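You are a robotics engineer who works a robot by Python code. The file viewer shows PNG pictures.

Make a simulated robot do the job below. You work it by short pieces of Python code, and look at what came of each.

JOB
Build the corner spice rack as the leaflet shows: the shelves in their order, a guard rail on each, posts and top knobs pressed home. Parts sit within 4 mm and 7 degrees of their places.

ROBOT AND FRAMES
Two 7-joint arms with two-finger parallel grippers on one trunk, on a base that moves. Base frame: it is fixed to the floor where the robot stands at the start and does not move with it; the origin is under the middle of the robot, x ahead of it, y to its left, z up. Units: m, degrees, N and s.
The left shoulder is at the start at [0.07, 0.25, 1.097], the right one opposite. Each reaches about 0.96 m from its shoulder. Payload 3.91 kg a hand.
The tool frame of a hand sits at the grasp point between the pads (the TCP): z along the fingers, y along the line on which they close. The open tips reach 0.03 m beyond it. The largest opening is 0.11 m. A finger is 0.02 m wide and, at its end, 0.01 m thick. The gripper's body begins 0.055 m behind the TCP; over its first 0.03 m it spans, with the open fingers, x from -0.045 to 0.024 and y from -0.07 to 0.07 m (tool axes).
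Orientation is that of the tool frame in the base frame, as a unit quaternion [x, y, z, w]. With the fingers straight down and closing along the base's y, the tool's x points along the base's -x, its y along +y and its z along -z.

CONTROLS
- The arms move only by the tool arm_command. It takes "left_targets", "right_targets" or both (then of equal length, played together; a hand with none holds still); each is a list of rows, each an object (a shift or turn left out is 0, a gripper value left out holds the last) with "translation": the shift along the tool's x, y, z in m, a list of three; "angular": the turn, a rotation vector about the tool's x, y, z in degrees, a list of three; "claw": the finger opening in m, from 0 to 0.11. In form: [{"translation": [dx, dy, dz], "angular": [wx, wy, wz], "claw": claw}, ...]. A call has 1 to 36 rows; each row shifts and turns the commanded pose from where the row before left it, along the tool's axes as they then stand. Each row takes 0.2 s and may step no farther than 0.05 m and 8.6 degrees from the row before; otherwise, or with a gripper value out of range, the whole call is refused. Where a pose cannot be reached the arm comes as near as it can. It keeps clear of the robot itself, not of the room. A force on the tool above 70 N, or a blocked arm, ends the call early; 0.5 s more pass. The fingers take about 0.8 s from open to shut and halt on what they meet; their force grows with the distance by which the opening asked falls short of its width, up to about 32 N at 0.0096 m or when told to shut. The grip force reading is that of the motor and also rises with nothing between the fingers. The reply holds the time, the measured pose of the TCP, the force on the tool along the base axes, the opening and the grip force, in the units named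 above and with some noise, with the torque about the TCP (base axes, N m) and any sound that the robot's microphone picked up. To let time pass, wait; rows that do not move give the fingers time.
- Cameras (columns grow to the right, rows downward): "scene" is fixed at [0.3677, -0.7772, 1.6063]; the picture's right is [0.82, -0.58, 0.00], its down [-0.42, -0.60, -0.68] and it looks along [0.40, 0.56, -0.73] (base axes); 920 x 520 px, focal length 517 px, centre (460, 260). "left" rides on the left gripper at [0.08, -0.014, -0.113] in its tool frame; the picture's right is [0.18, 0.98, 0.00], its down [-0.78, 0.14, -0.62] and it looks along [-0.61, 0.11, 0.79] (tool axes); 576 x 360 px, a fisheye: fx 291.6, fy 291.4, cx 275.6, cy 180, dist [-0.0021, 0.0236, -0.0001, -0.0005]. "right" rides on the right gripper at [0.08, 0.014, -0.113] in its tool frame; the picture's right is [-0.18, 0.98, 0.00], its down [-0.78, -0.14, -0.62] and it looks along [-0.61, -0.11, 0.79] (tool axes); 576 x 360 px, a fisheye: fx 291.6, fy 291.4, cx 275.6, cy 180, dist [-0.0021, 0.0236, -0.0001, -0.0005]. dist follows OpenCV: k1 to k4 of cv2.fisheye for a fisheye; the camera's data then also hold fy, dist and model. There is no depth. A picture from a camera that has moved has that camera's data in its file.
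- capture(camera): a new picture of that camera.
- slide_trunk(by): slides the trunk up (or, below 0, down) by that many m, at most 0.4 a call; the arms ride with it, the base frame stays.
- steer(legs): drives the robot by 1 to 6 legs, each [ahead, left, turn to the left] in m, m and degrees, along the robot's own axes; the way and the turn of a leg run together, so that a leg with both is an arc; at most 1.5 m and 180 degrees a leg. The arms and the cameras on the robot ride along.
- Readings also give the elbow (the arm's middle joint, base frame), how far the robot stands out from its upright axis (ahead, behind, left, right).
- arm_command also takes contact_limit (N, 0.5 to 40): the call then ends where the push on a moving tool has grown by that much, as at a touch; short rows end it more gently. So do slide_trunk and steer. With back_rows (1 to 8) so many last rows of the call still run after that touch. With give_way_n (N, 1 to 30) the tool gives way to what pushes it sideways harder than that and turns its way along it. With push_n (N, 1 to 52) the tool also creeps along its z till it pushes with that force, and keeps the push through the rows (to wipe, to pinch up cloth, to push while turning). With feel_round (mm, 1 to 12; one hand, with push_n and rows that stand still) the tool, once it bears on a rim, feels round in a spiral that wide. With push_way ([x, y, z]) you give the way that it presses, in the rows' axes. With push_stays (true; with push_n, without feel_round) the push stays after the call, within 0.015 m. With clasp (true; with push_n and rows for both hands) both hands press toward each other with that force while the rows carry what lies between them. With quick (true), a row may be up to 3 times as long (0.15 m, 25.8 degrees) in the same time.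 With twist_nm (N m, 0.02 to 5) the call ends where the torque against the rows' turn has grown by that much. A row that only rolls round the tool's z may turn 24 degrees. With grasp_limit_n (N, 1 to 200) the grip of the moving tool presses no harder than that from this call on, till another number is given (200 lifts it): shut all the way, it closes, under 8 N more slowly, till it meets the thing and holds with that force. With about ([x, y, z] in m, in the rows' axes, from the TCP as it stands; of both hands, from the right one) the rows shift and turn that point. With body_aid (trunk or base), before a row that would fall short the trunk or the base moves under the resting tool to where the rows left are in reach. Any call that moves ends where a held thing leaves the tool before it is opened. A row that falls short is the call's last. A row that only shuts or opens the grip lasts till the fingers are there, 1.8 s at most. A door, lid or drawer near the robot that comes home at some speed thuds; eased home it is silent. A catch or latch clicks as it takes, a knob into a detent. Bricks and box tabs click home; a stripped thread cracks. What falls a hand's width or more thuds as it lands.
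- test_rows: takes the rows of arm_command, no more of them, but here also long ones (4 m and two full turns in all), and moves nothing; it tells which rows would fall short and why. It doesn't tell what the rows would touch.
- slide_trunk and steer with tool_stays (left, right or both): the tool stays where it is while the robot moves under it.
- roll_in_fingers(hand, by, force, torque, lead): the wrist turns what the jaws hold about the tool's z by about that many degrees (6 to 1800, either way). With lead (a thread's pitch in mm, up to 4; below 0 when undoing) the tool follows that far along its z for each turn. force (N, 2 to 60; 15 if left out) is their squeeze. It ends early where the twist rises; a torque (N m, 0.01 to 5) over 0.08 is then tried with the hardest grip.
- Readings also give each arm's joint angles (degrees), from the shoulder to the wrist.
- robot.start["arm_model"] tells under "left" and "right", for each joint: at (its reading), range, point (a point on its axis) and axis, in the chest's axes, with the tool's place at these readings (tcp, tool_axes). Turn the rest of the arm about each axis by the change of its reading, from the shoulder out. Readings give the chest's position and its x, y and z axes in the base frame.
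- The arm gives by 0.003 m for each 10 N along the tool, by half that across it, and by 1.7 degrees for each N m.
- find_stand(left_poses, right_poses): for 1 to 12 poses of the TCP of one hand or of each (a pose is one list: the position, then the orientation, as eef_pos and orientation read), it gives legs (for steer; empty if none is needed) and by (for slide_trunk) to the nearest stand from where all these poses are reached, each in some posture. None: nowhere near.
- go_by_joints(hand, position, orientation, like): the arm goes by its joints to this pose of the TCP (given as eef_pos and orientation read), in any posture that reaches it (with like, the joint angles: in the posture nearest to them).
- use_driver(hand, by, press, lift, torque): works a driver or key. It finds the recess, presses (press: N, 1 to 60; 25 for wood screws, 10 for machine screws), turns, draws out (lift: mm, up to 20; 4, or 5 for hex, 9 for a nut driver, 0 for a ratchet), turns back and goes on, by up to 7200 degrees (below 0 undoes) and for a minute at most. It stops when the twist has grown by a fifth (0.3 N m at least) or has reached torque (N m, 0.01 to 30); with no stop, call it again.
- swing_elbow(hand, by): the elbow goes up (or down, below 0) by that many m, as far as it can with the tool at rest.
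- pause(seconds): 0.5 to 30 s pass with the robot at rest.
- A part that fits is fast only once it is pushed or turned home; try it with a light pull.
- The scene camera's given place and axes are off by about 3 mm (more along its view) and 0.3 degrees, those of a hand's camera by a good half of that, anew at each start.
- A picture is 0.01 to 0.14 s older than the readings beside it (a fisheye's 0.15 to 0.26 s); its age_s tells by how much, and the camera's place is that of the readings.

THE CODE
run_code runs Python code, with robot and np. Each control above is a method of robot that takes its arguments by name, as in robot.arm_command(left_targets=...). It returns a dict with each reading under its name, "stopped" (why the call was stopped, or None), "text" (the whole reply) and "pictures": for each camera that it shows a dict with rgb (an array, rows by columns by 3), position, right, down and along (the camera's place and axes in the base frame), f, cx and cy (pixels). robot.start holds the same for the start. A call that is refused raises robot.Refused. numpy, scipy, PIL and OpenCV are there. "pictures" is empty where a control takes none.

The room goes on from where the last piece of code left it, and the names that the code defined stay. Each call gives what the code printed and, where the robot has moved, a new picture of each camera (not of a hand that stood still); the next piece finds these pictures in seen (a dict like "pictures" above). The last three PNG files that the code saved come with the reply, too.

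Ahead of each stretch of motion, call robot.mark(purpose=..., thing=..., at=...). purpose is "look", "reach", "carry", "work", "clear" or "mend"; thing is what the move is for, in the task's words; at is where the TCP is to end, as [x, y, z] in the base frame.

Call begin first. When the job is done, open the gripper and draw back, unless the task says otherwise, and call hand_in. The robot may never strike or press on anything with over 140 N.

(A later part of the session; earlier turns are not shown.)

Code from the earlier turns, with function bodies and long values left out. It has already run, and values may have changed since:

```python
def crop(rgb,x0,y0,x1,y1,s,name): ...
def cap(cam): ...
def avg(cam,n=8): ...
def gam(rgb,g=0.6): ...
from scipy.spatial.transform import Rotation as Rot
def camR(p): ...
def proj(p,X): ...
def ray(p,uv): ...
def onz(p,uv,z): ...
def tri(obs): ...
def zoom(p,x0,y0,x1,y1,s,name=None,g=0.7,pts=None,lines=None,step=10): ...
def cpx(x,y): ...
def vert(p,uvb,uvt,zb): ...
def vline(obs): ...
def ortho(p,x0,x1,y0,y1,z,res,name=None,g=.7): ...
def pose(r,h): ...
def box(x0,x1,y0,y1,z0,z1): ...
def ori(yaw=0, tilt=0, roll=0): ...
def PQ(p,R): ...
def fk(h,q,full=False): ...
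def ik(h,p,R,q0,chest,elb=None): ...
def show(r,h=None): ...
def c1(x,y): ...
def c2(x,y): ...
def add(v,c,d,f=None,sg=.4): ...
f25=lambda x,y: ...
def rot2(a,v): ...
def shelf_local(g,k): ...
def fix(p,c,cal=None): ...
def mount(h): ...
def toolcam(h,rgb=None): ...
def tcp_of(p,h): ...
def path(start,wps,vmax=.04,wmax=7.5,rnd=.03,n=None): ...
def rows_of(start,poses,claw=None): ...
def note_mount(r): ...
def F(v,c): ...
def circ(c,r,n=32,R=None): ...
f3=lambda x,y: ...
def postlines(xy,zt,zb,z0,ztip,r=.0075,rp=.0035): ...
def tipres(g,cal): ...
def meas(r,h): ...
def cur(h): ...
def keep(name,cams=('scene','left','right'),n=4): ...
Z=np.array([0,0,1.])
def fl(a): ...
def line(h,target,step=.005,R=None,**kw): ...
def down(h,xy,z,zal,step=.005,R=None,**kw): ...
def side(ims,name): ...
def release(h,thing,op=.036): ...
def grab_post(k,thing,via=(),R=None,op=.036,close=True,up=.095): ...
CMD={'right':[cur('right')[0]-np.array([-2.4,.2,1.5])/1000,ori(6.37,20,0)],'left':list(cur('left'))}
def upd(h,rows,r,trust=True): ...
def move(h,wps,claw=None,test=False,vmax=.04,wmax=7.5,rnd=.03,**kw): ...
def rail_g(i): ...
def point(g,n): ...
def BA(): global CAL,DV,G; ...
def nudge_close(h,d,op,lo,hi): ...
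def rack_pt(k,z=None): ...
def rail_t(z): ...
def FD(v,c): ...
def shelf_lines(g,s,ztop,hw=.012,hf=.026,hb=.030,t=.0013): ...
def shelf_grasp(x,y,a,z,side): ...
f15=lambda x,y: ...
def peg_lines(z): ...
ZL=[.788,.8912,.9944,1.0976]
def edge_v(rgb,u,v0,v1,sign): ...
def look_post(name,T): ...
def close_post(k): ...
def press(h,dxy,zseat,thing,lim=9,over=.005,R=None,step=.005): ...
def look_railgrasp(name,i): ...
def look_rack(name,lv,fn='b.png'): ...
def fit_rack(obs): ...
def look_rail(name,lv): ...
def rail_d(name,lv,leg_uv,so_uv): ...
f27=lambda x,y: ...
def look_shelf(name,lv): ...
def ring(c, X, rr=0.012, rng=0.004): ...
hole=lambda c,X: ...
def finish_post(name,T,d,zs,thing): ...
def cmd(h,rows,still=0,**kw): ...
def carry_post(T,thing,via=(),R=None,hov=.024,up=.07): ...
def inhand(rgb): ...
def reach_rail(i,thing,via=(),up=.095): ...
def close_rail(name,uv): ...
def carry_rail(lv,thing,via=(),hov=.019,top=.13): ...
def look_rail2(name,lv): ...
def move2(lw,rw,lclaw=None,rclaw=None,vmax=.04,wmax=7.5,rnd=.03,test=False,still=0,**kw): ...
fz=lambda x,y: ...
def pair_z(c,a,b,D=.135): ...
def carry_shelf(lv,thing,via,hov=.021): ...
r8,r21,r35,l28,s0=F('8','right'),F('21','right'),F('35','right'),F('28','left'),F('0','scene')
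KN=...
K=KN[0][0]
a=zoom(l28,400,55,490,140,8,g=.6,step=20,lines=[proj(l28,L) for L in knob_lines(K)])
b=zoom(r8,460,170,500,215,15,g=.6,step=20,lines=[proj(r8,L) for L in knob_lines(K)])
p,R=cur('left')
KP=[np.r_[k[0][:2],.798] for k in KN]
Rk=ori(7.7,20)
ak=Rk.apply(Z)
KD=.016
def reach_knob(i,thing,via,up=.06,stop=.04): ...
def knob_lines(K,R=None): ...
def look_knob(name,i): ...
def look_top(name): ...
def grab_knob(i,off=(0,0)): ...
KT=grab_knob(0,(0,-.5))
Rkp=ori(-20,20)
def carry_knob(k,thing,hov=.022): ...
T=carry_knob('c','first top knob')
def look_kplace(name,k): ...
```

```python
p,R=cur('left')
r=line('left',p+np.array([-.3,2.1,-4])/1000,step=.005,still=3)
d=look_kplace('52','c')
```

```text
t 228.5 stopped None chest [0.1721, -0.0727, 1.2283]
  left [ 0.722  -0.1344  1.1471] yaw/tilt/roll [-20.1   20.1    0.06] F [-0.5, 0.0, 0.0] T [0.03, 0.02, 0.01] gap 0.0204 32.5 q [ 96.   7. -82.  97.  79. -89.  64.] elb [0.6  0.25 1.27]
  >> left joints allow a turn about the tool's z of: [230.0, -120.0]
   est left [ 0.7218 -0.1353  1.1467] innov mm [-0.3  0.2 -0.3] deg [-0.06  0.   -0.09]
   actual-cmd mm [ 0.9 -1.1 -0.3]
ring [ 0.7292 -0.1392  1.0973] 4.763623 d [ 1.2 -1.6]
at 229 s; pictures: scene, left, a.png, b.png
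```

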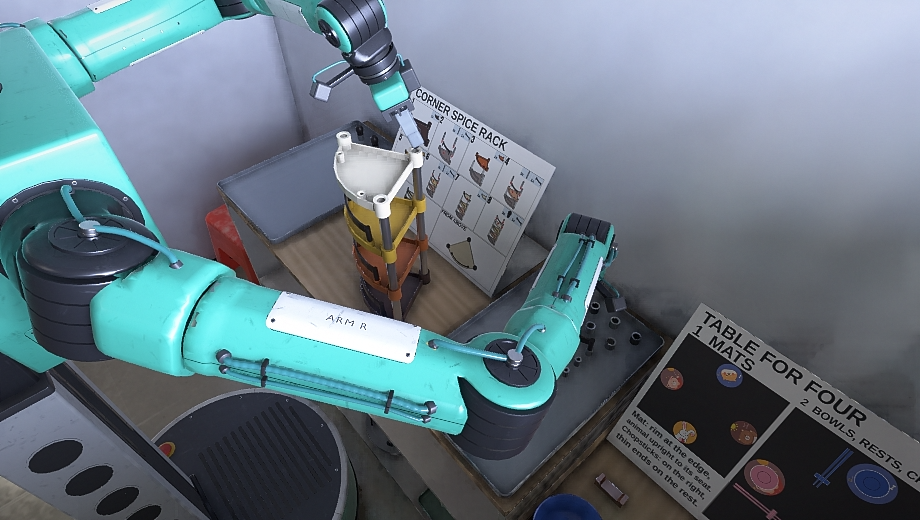

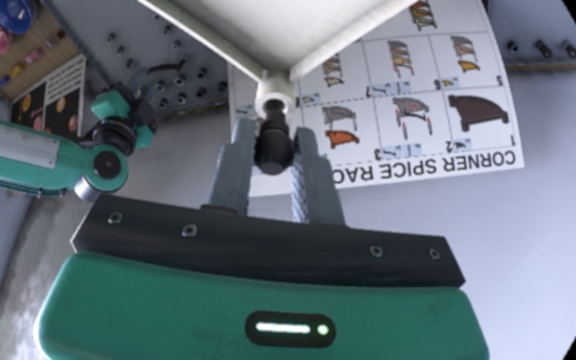

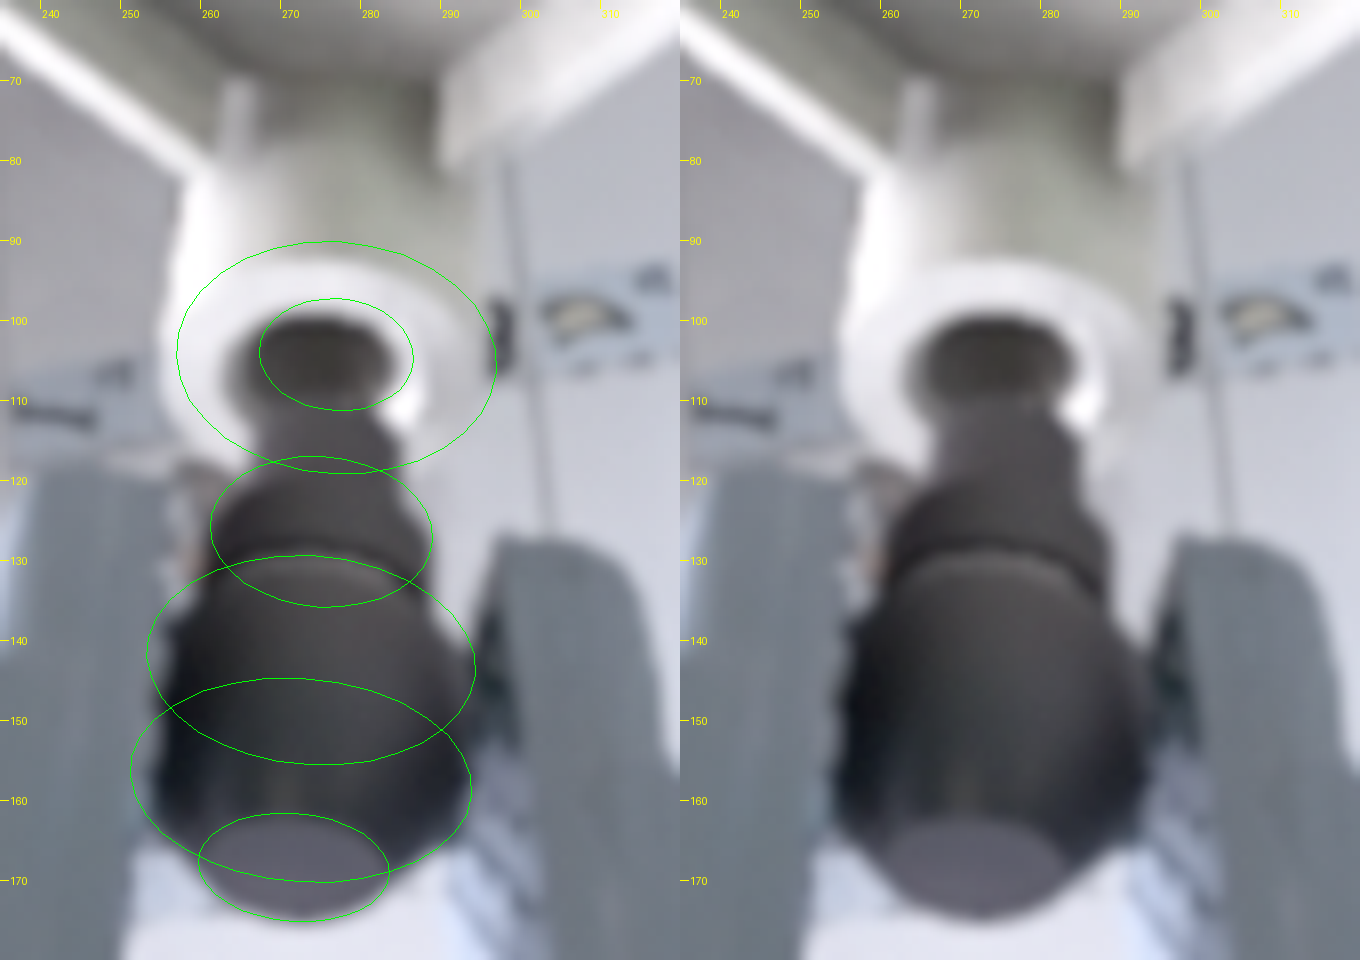

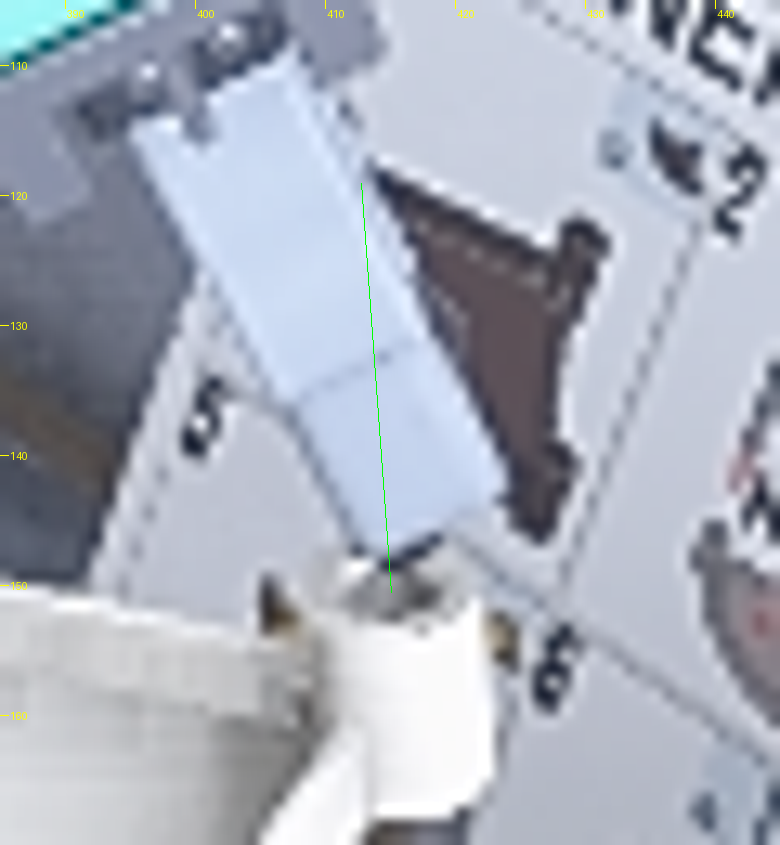

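```python
def press(h,dxy,zseat,thing,lim=9,over=.005,R=None,step=.004,al=.004):
    p,_=cur(h); xy=p[:2]+np.array(dxy)/1000
    robot.mark(purpose='work',thing=thing,at=fl([*xy,zseat]))
    r=down(h,xy,zseat-over,p[2]-al,R=R,contact_limit=lim,step=step); r['snap']='snap' in r['text']; print('SNAP' if r['snap'] else 'no snap'); return r
r=press('left',(-.2,-.8),T[2]-.001,'first top knob',over=.006)
d=look_kplace('53','c')
```

```text
t 230.6 stopped stopped in row 7 (left hand): the force on the tool changed by as much as was asked; the commanded pose now lies on the row's line, as far along as the tool got chest [0.172, -0.0727, 1.2282]
  left [ 0.7199 -0.1358  1.1296] yaw/tilt/roll [-20.14  20.25  -0.03] F [0.3, -0.7, 0.4] T [-0.03, -0.09, 0.0] gap 0.0204 31.6 q [ 96.   7. -84.  98.  78. -87.  65.] elb [0.6  0.25 1.27]
  >> left joints allow a turn about the tool's z of: [230.0, -120.0] | heard: snap | stopped in row 7 (left hand): the force on the tool changed by as much as was asked; the commanded pose now lies on the row's line, as far along as the tool got
   est left [ 0.7204 -0.1362  1.1298] innov mm [-1.2 -0.   7.7] deg [-0.07 -0.16 -0.04]
   actual-cmd mm [-0.3 -1.   0. ]
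SNAP
ring [ 0.724  -0.1385  1.0973] 1.7518902 d [-2.6  0. ]
at 231 s; pictures: scene, left, a.png, b.png
```

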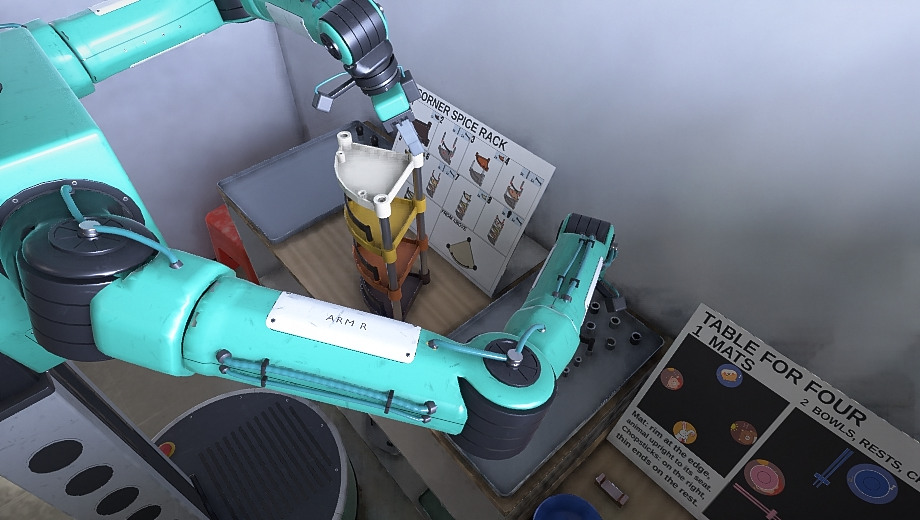

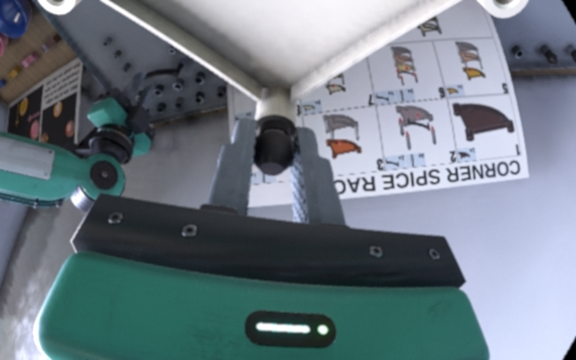

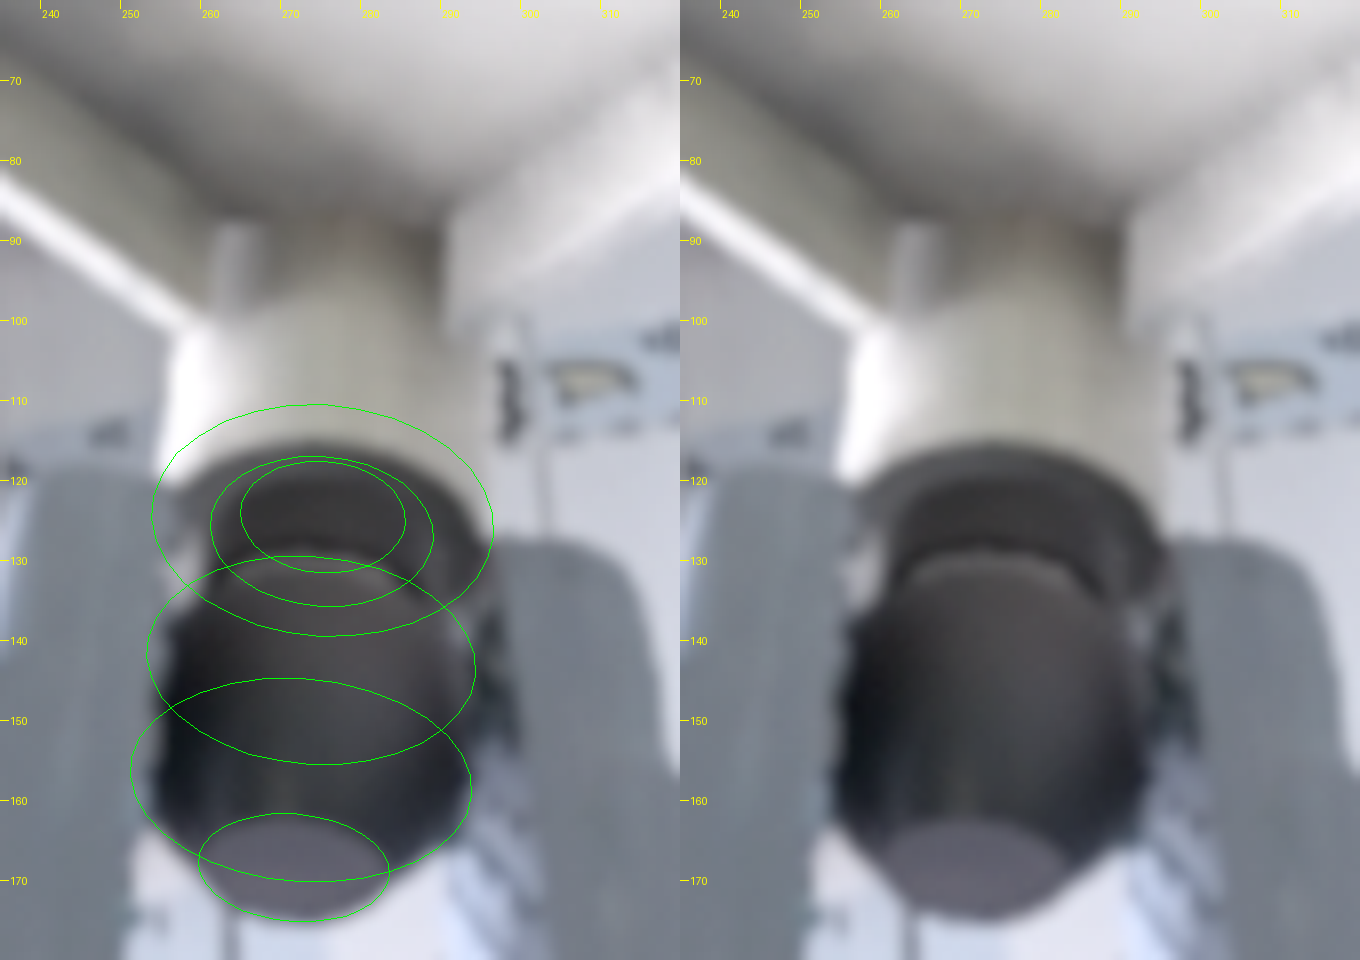

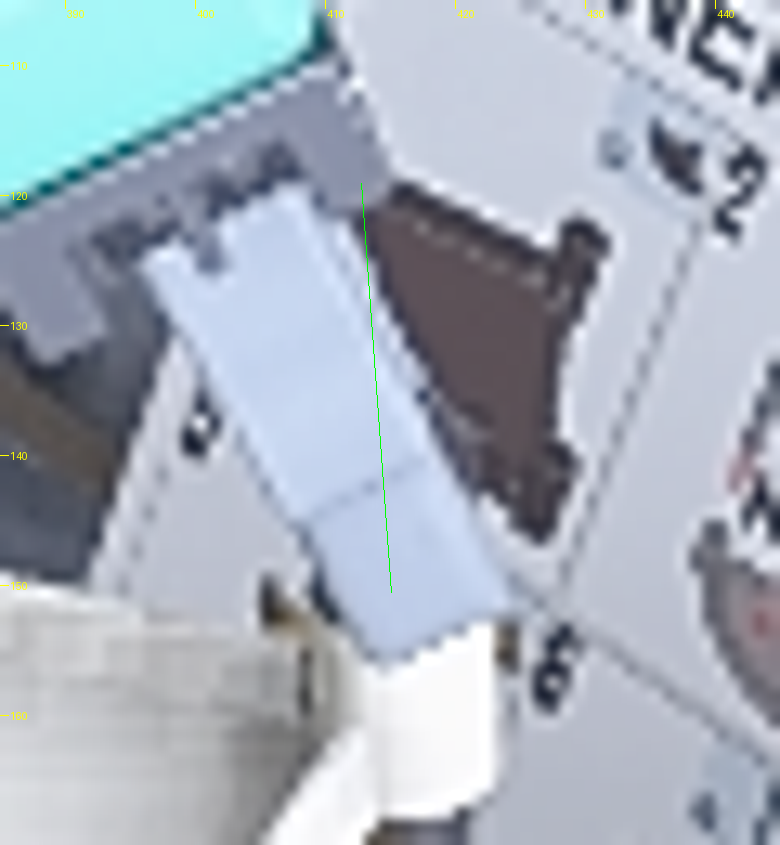

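```python
print(cur('left'),cur('right'))
print(KP,KT)
```

```text
(array([ 0.7204, -0.1362,  1.1298]), Rotation.from_matrix(array([[-0.8807,  0.3445,  0.325 ],
                            [ 0.3236,  0.9388, -0.1181],
                            [-0.3458,  0.0012, -0.9383]]))) (array([ 0.8603, -0.4196,  0.8492]), Rotation.from_matrix(array([[ 0.1086, -0.9941,  0.0027],
                            [-0.9941, -0.1086,  0.0021],
                            [-0.0018, -0.0029, -1.    ]])))
[array([0.8831, 0.2736, 0.798 ]), array([0.8731, 0.3413, 0.798 ]), array([0.8627, 0.4085, 0.798 ])] [-0.0011 -0.      0.0162]
at 231 s; pictures: none, as the robot has not moved
```

```python
r=release('left','first top knob',.042)
r=reach_knob(1,'second top knob',via=[((.72,.13,1.17),ori(-10,20))],up=.06)
look_knob('54',1)
```

```text
t 231.2 stopped None chest [0.1721, -0.0726, 1.2283]
  left [ 0.7197 -0.1355  1.1295] yaw/tilt/roll [-20.1   20.1    0.06] F [-0.1, -0.1, 1.1] T [0.02, 0.0, -0.03] gap 0.0425 0.0 q [ 96.   7. -84.  98.  78. -87.  65.] elb [0.6  0.25 1.27]
  >> left joints allow a turn about the tool's z of: [230.0, -120.0]
   est left [ 0.7203 -0.136   1.1297] innov mm [-0.2  0.3 -0.1] deg [0.09 0.08 0.02]
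   actual-cmd mm [-0.4 -0.8 -0.1]
21 every row is in reach
t 236.8 stopped None chest [0.1718, -0.0722, 1.2287]
  left [0.8542 0.3395 0.8498] yaw/tilt/roll [ 7.69 19.74  0.06] F [0.2, 0.0, 0.0] T [0.03, -0.04, -0.01] gap 0.0425 0.1 q [ 71.  45. -90.  77.  66. -59.  41.] elb [0.46 0.48 1.13]
  >> left joints allow a turn about the tool's z of: [210.0, -140.0]
   est left [0.8543 0.3389 0.85  ] innov mm [-1.2  1.4 -1.3] deg [ 0.02  0.47 -0.03]
   actual-cmd mm [ 0.2  0.1 -0.6]
origin 228 66 top at [[272.5067 129.9979]]
at 237 s; pictures: scene, left, a.png
```

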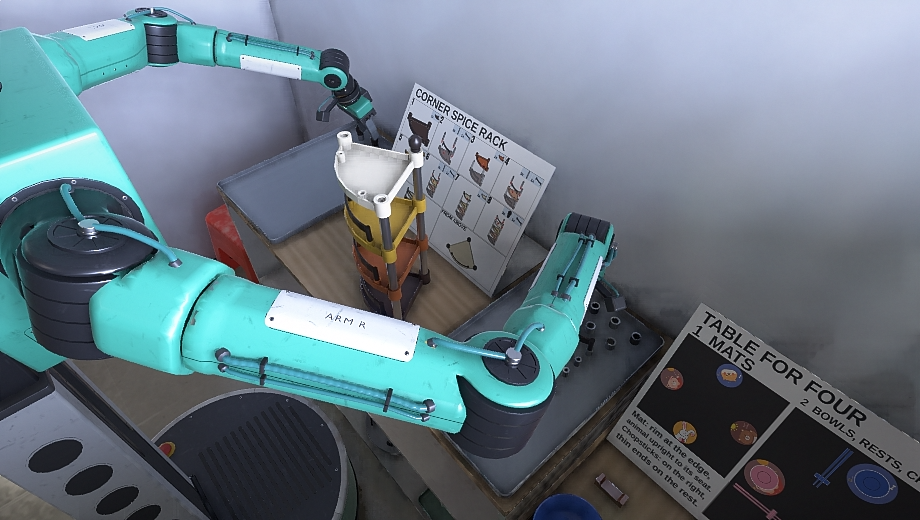

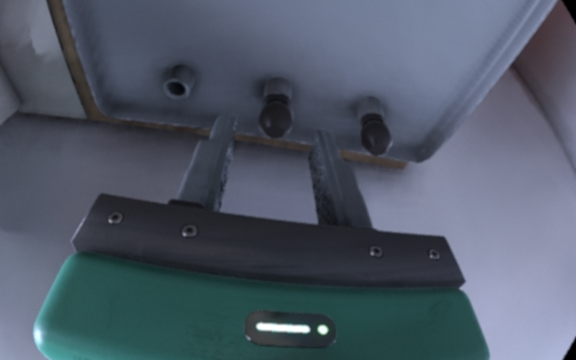

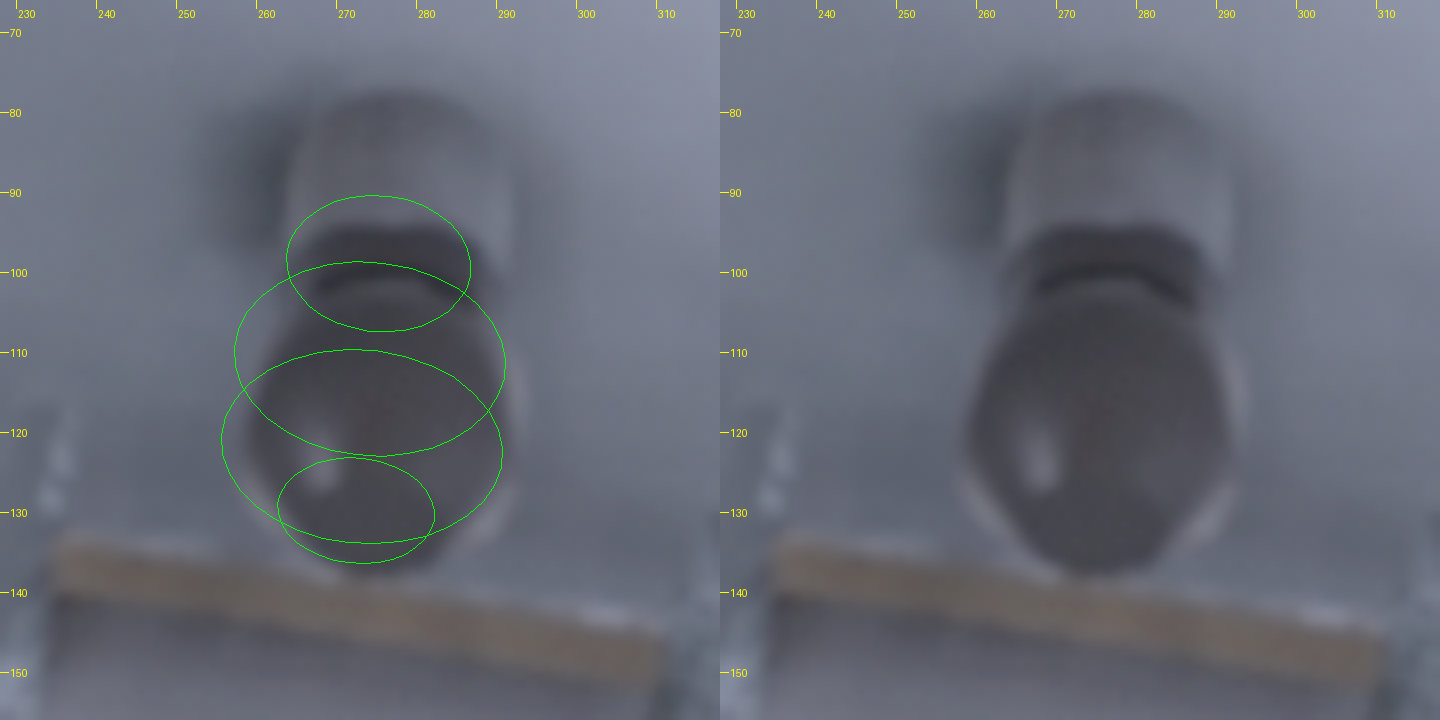

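```python
c=F('54','left'); uv=proj(c,KP[1])[0]
X=onz(c,uv+[2.0,1.5],KP[1][2]); print(X,(np.ravel(X)-KP[1])*1000)
```

```text
[0.874  0.3429 0.798 ] [0.858 1.599 0.   ]
at 237 s; pictures: none, as the robot has not moved
```

```python
KT=grab_knob(1,(0.8,1.2)); print(KT)
T=carry_knob('r','second top knob')
d=look_kplace('55','r')
```

```text
t 238.0 stopped None chest [0.1718, -0.0721, 1.2287]
  left [0.8653 0.3438 0.8118] yaw/tilt/roll [ 8.05 20.44  0.06] F [-0.5, -0.3, -0.9] T [-0.01, 0.0, -0.03] gap 0.0425 0.1 q [ 68.  42. -89.  71.  65. -55.  39.] elb [0.47 0.47 1.12]
  >> left joints allow a turn about the tool's z of: [210.0, -140.0]
   est left [0.8663 0.3434 0.8117] innov mm [-2.1  1.6 -1.3] deg [ 0.14 -0.33  0.31]
   actual-cmd mm [-1.9  1.6 -1.8]
t 238.8 stopped None chest [0.1718, -0.0722, 1.2287]
  left [0.8656 0.3436 0.8113] yaw/tilt/roll [ 8.05 20.21  0.08] F [-0.6, -0.3, 0.4] T [-0.06, 0.01, 0.06] gap 0.0205 31.9 q [ 68.  42. -89.  71.  65. -55.  39.] elb [0.47 0.47 1.12]
  >> left joints allow a turn about the tool's z of: [210.0, -140.0]
   est left [0.8662 0.3433 0.8115] innov mm [-0.3 -0.4 -0.3] deg [-0.03  0.15  0.04]
   actual-cmd mm [-1.9  1.3 -1.8]
[-0.0024 -0.      0.0153]
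[ 0.6104 -0.2142  1.1279]
24 every row is in reach
t 245.1 stopped None chest [0.172, -0.0744, 1.2293]
  left [ 0.6092 -0.2132  1.1506] yaw/tilt/roll [-19.89  19.77  -0.04] F [0.2, -0.4, 0.1] T [-0.03, -0.01, 0.03] gap 0.0205 31.7 q [100.  -4. -82. 103.  81. -92.  82.] elb [0.6  0.18 1.3 ]
  >> left joints allow a turn about the tool's z of: [250.0, -100.0]
   est left [ 0.6087 -0.2135  1.1505] innov mm [-1.4  0.8  3.7] deg [-0.03  0.36 -0.12]
   actual-cmd mm [-1.6  0.6  0.6]
ring [ 0.6194 -0.2166  1.0973] 5.8641214 d [ 3.8 -0.6]
at 245 s; pictures: scene, left, a.png, b.png
```

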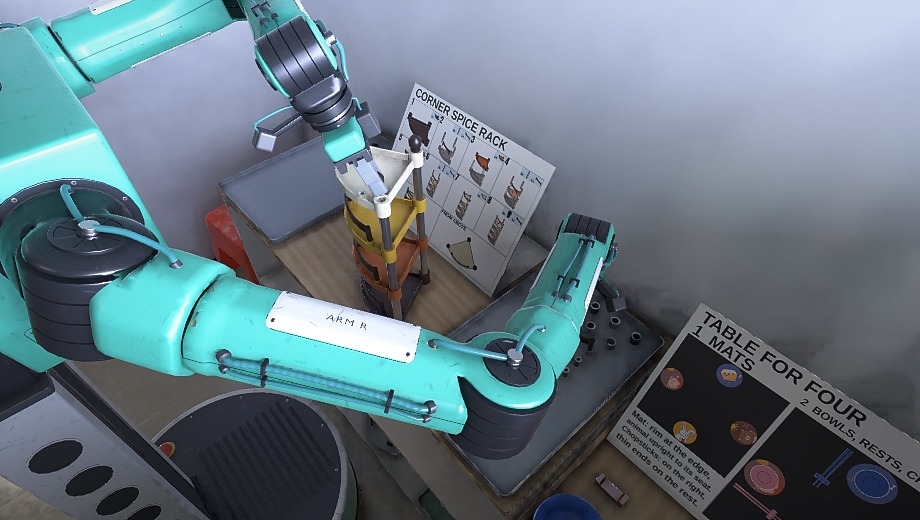

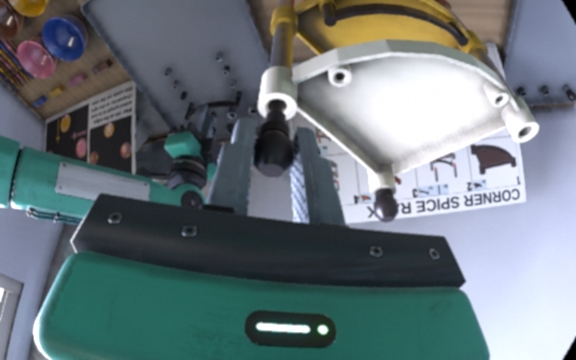

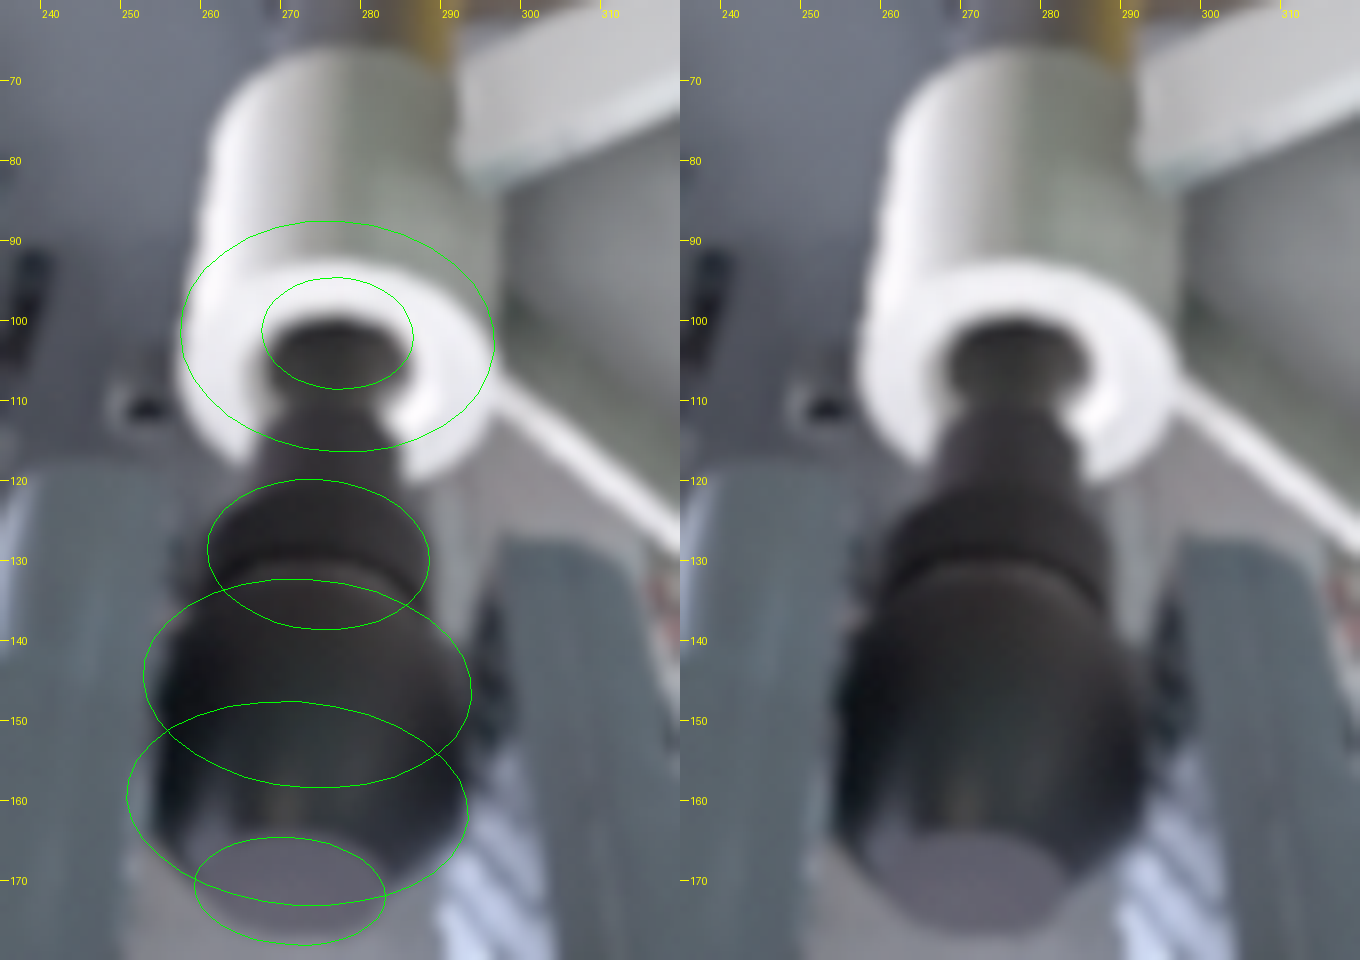

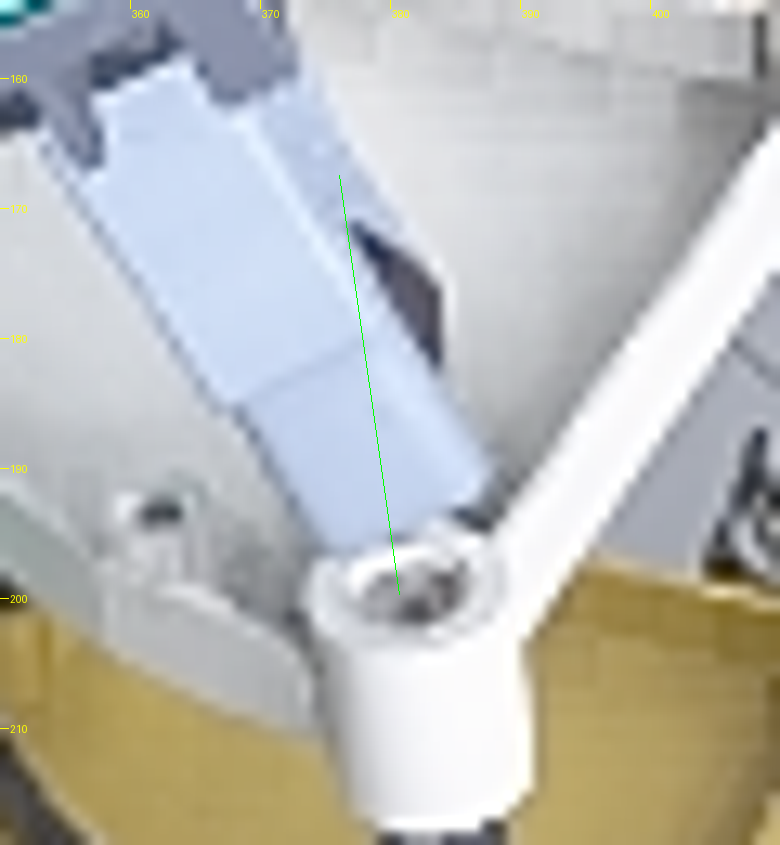

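```python
ims=[]
for n in ['51','52','53','55']:
    try:
        c=F(n,'left'); ims.append(zoom(c,240,60,315,185,5,g=.7)); print(n,c['position'])
    except Exception as e: print(n,e)
side(ims,'a.png'); print(rack_pt('r',ZL[3]),rack_pt('c',ZL[3]),rack_pt('l',ZL[3]))
```

```text
51 [ 0.6112 -0.1111  1.2299]
52 [ 0.6108 -0.1089  1.2258]
53 [ 0.6092 -0.1095  1.2085]
55 [ 0.4982 -0.1874  1.2304]
[ 0.6174 -0.2167  1.0973] [ 0.7272 -0.1384  1.0973] [ 0.6489 -0.0286  1.0973]
at 245 s; pictures: a.png
```

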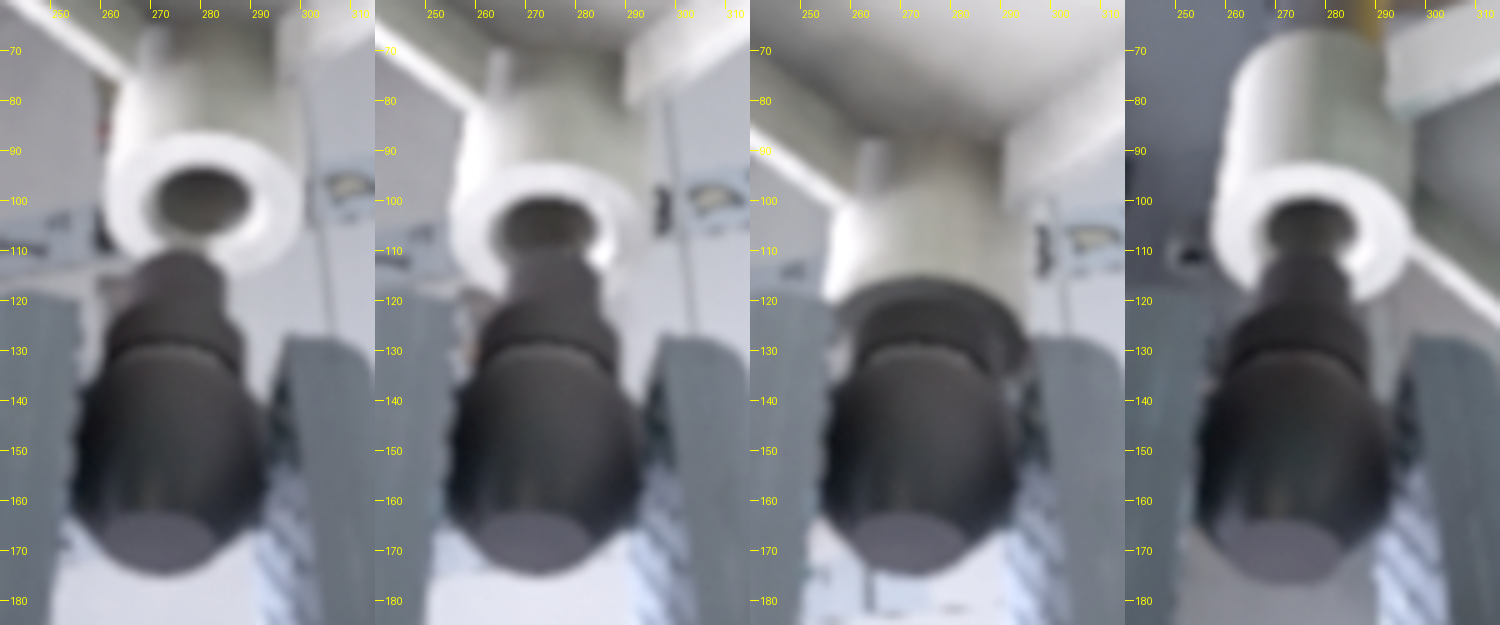

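```python
r=press('left',(1.7,-.6),T[2],'second top knob',over=.006)
keep('56'); zoom(F('56','left'),235,60,320,180,6,'a.png',g=.7)
```

```text
t 247.4 stopped stopped in row 8 (left hand): the force on the tool changed by as much as was asked; the commanded pose now lies on the row's line, as far along as the tool got chest [0.1718, -0.0744, 1.2291]
  left [ 0.6104 -0.2131  1.128 ] yaw/tilt/roll [-19.87  19.87   0.09] F [-0.3, -0.5, -0.1] T [-0.02, -0.03, 0.05] gap 0.0205 32.0 q [ 98.  -4. -84. 104.  79. -90.  82.] elb [0.61 0.18 1.28]
  >> left joints allow a turn about the tool's z of: [250.0, -100.0] | heard: snap | stopped in row 8 (left hand): the force on the tool changed by as much as was asked; the commanded pose now lies on the row's line, as far along as the tool got
   est left [ 0.6109 -0.2145  1.1281] innov mm [ 0.5 -0.4  6.2] deg [-0.   -0.22  0.02]
   actual-cmd mm [-1.1  0.2 -0. ]
SNAP
at 247 s; pictures: scene, left, a.png
```

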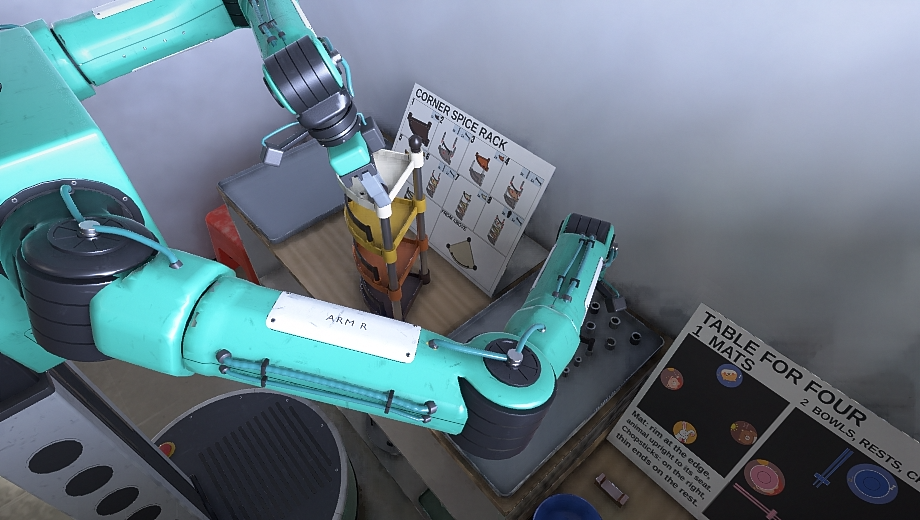

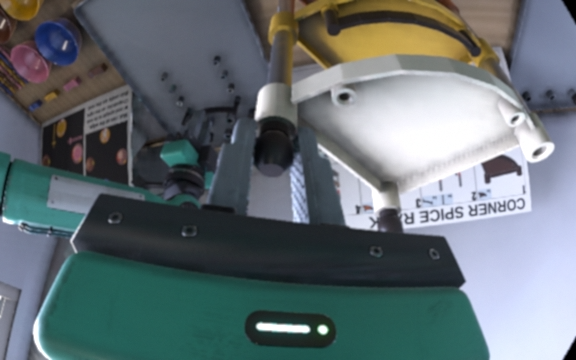

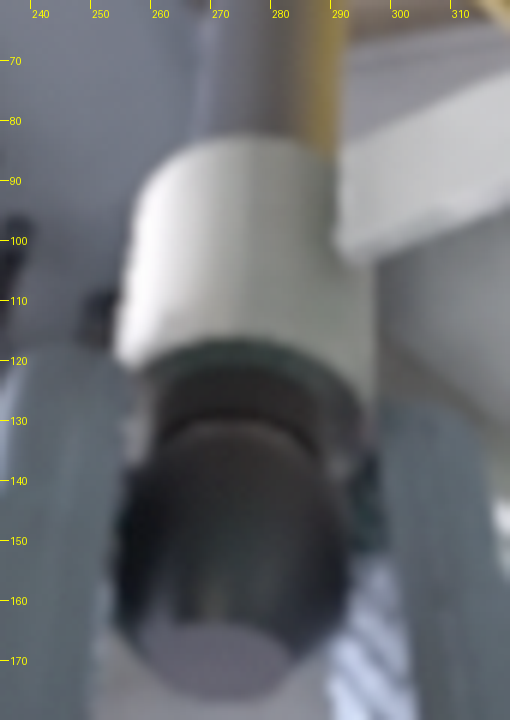

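```python
r=release('left','second top knob',.042)
r=reach_knob(2,'third top knob',via=[((.70,.13,1.17),ori(-10,20))],up=.06)
look_knob('57',2)
```

```text
t 247.9 stopped None chest [0.172, -0.0744, 1.2292]
  left [ 0.6122 -0.2132  1.1278] yaw/tilt/roll [-19.87  19.87   0.09] F [-0.6, 0.4, -1.1] T [0.01, 0.0, 0.01] gap 0.0417 0.0 q [ 98.  -4. -84. 104.  79. -90.  82.] elb [0.61 0.17 1.29]
  >> left joints allow a turn about the tool's z of: [250.0, -100.0]
   est left [ 0.6116 -0.214   1.1279] innov mm [ 1.3  1.  -0.4] deg [ 0.12 -0.03  0.02]
   actual-cmd mm [-0.4  0.6 -0.2]
24 every row is in reach
t 254.1 stopped None chest [0.1722, -0.0716, 1.2282]
  left [0.8418 0.4065 0.852 ] yaw/tilt/roll [ 7.82 19.86  0.14] F [0.8, 0.5, 0.2] T [0.01, -0.02, 0.0] gap 0.0417 0.1 q [ 70.  50. -88.  76.  70. -57.  33.] elb [0.43 0.5  1.14]
  >> left joints allow a turn about the tool's z of: [200.0, -140.0]
   est left [0.8423 0.4056 0.8522] innov mm [ 0.1 -2.3  0.8] deg [0.   0.18 0.01]
   actual-cmd mm [-1.2 -0.3  1.5]
origin 228 65 top at [[272.459  129.0264]]
at 254 s; pictures: scene, left, a.png
```

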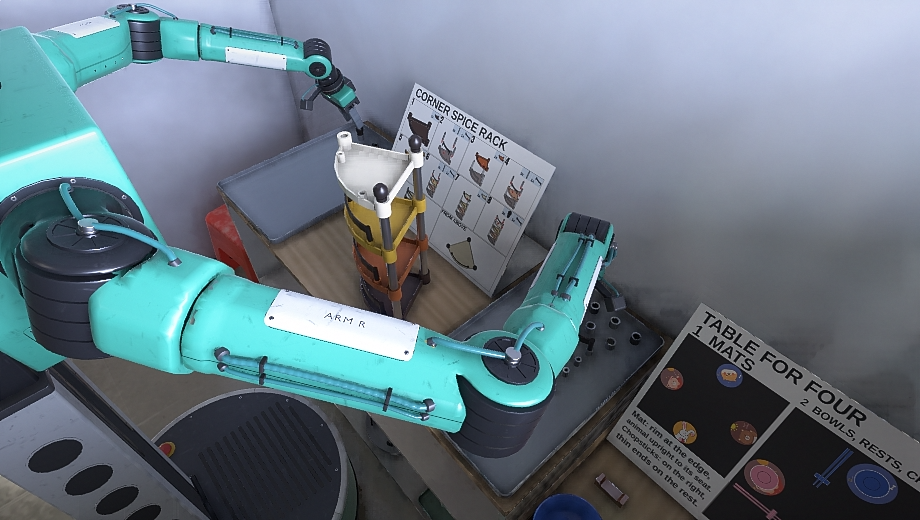

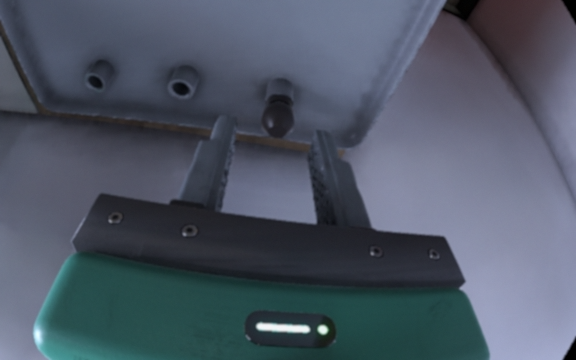

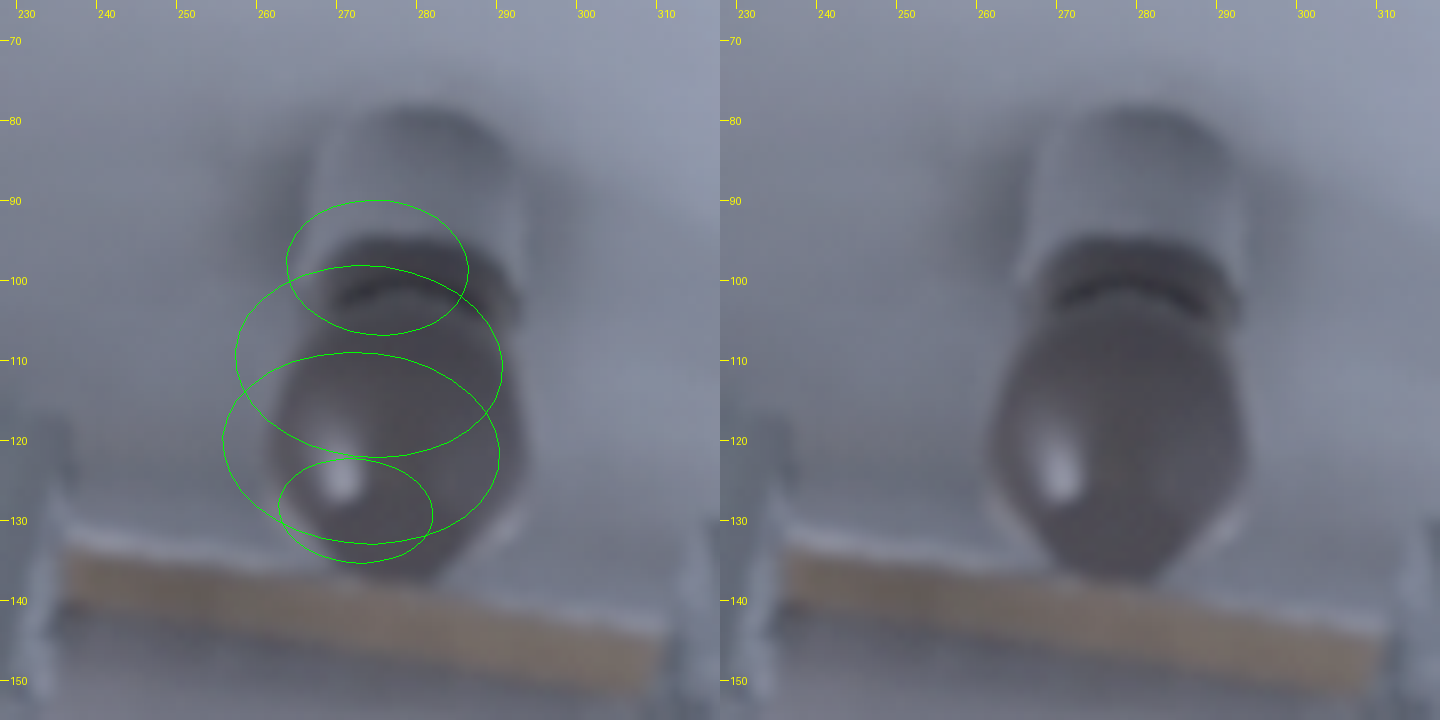

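```python
c=F('57','left'); uv=proj(c,KP[2])[0]
X=onz(c,uv+[4.6,2.3],KP[2][2]); o=(np.ravel(X)-KP[2])[:2]*1000; print(o)
assert np.linalg.norm(o)<5
KT=grab_knob(2,(o[0],o[1]-1.0)); print(KT)
T=carry_knob('l','third top knob')
d=look_kplace('58','l')
side([zoom(F(n,'left'),240,60,315,185,5,g=.7) for n in ['51','55','58']],'c.png')
for n in ['55','56','58']: print(n,F(n,'left')['position'])
```

```text
[0.9727 3.4299]
t 255.4 stopped None chest [0.1724, -0.0717, 1.2282]
  left [0.859  0.411  0.8103] yaw/tilt/roll [ 7.88 19.95 -0.22] F [0.3, 0.8, 1.0] T [0.03, 0.0, -0.01] gap 0.0417 0.1 q [ 67.  46. -87.  67.  70. -53.  29.] elb [0.45 0.48 1.12]
  >> left joints allow a turn about the tool's z of: [200.0, -150.0]
   est left [0.8591 0.4105 0.8096] innov mm [ 0.9  0.4 -3.4] deg [-0.22  0.04  0.14]
   actual-cmd mm [-0.4  0.2 -1.8]
t 256.2 stopped None chest [0.1723, -0.0717, 1.2282]
  left [0.8591 0.4115 0.8105] yaw/tilt/roll [ 7.76 19.84 -0.19] F [-0.2, 1.3, 1.4] T [-0.01, 0.01, -0.02] gap 0.0207 31.8 q [ 67.  46. -87.  67.  70. -53.  29.] elb [0.45 0.48 1.12]
  >> left joints allow a turn about the tool's z of: [200.0, -150.0]
   est left [0.8592 0.4108 0.8097] innov mm [0.1 0.5 0.2] deg [ 0.01  0.08 -0.06]
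   actual-cmd mm [-0.3  0.4 -1.6]
[-0.0002 -0.      0.0125]
[ 0.6448 -0.0271  1.126 ]
21 every row is in reach
t 261.8 stopped None chest [0.1712, -0.072, 1.2288]
  left [ 0.6461 -0.027   1.1475] yaw/tilt/roll [-19.74  20.31   0.15] F [0.5, 0.5, -0.6] T [0.04, 0.02, 0.02] gap 0.0207 31.1 q [ 96.  23. -80. 119.  81. -92.  70.] elb [0.56 0.36 1.27]
  >> left joints allow a turn about the tool's z of: [240.0, -110.0]
   est left [ 0.6465 -0.0274  1.1474] innov mm [-0.3 -0.9 -0.5] deg [ 0.2  -0.57  0.02]
   actual-cmd mm [ 1.6 -0.3 -0.5]
ring [ 0.6501 -0.0285  1.0973] 5.1438017 d [-0.6  0.4]
55 [ 0.4982 -0.1874  1.2304]
56 [ 0.5001 -0.1884  1.2076]
58 [ 0.5352 -0.0015  1.2262]
at 262 s; pictures: scene, left, a.png, b.png, c.png
```

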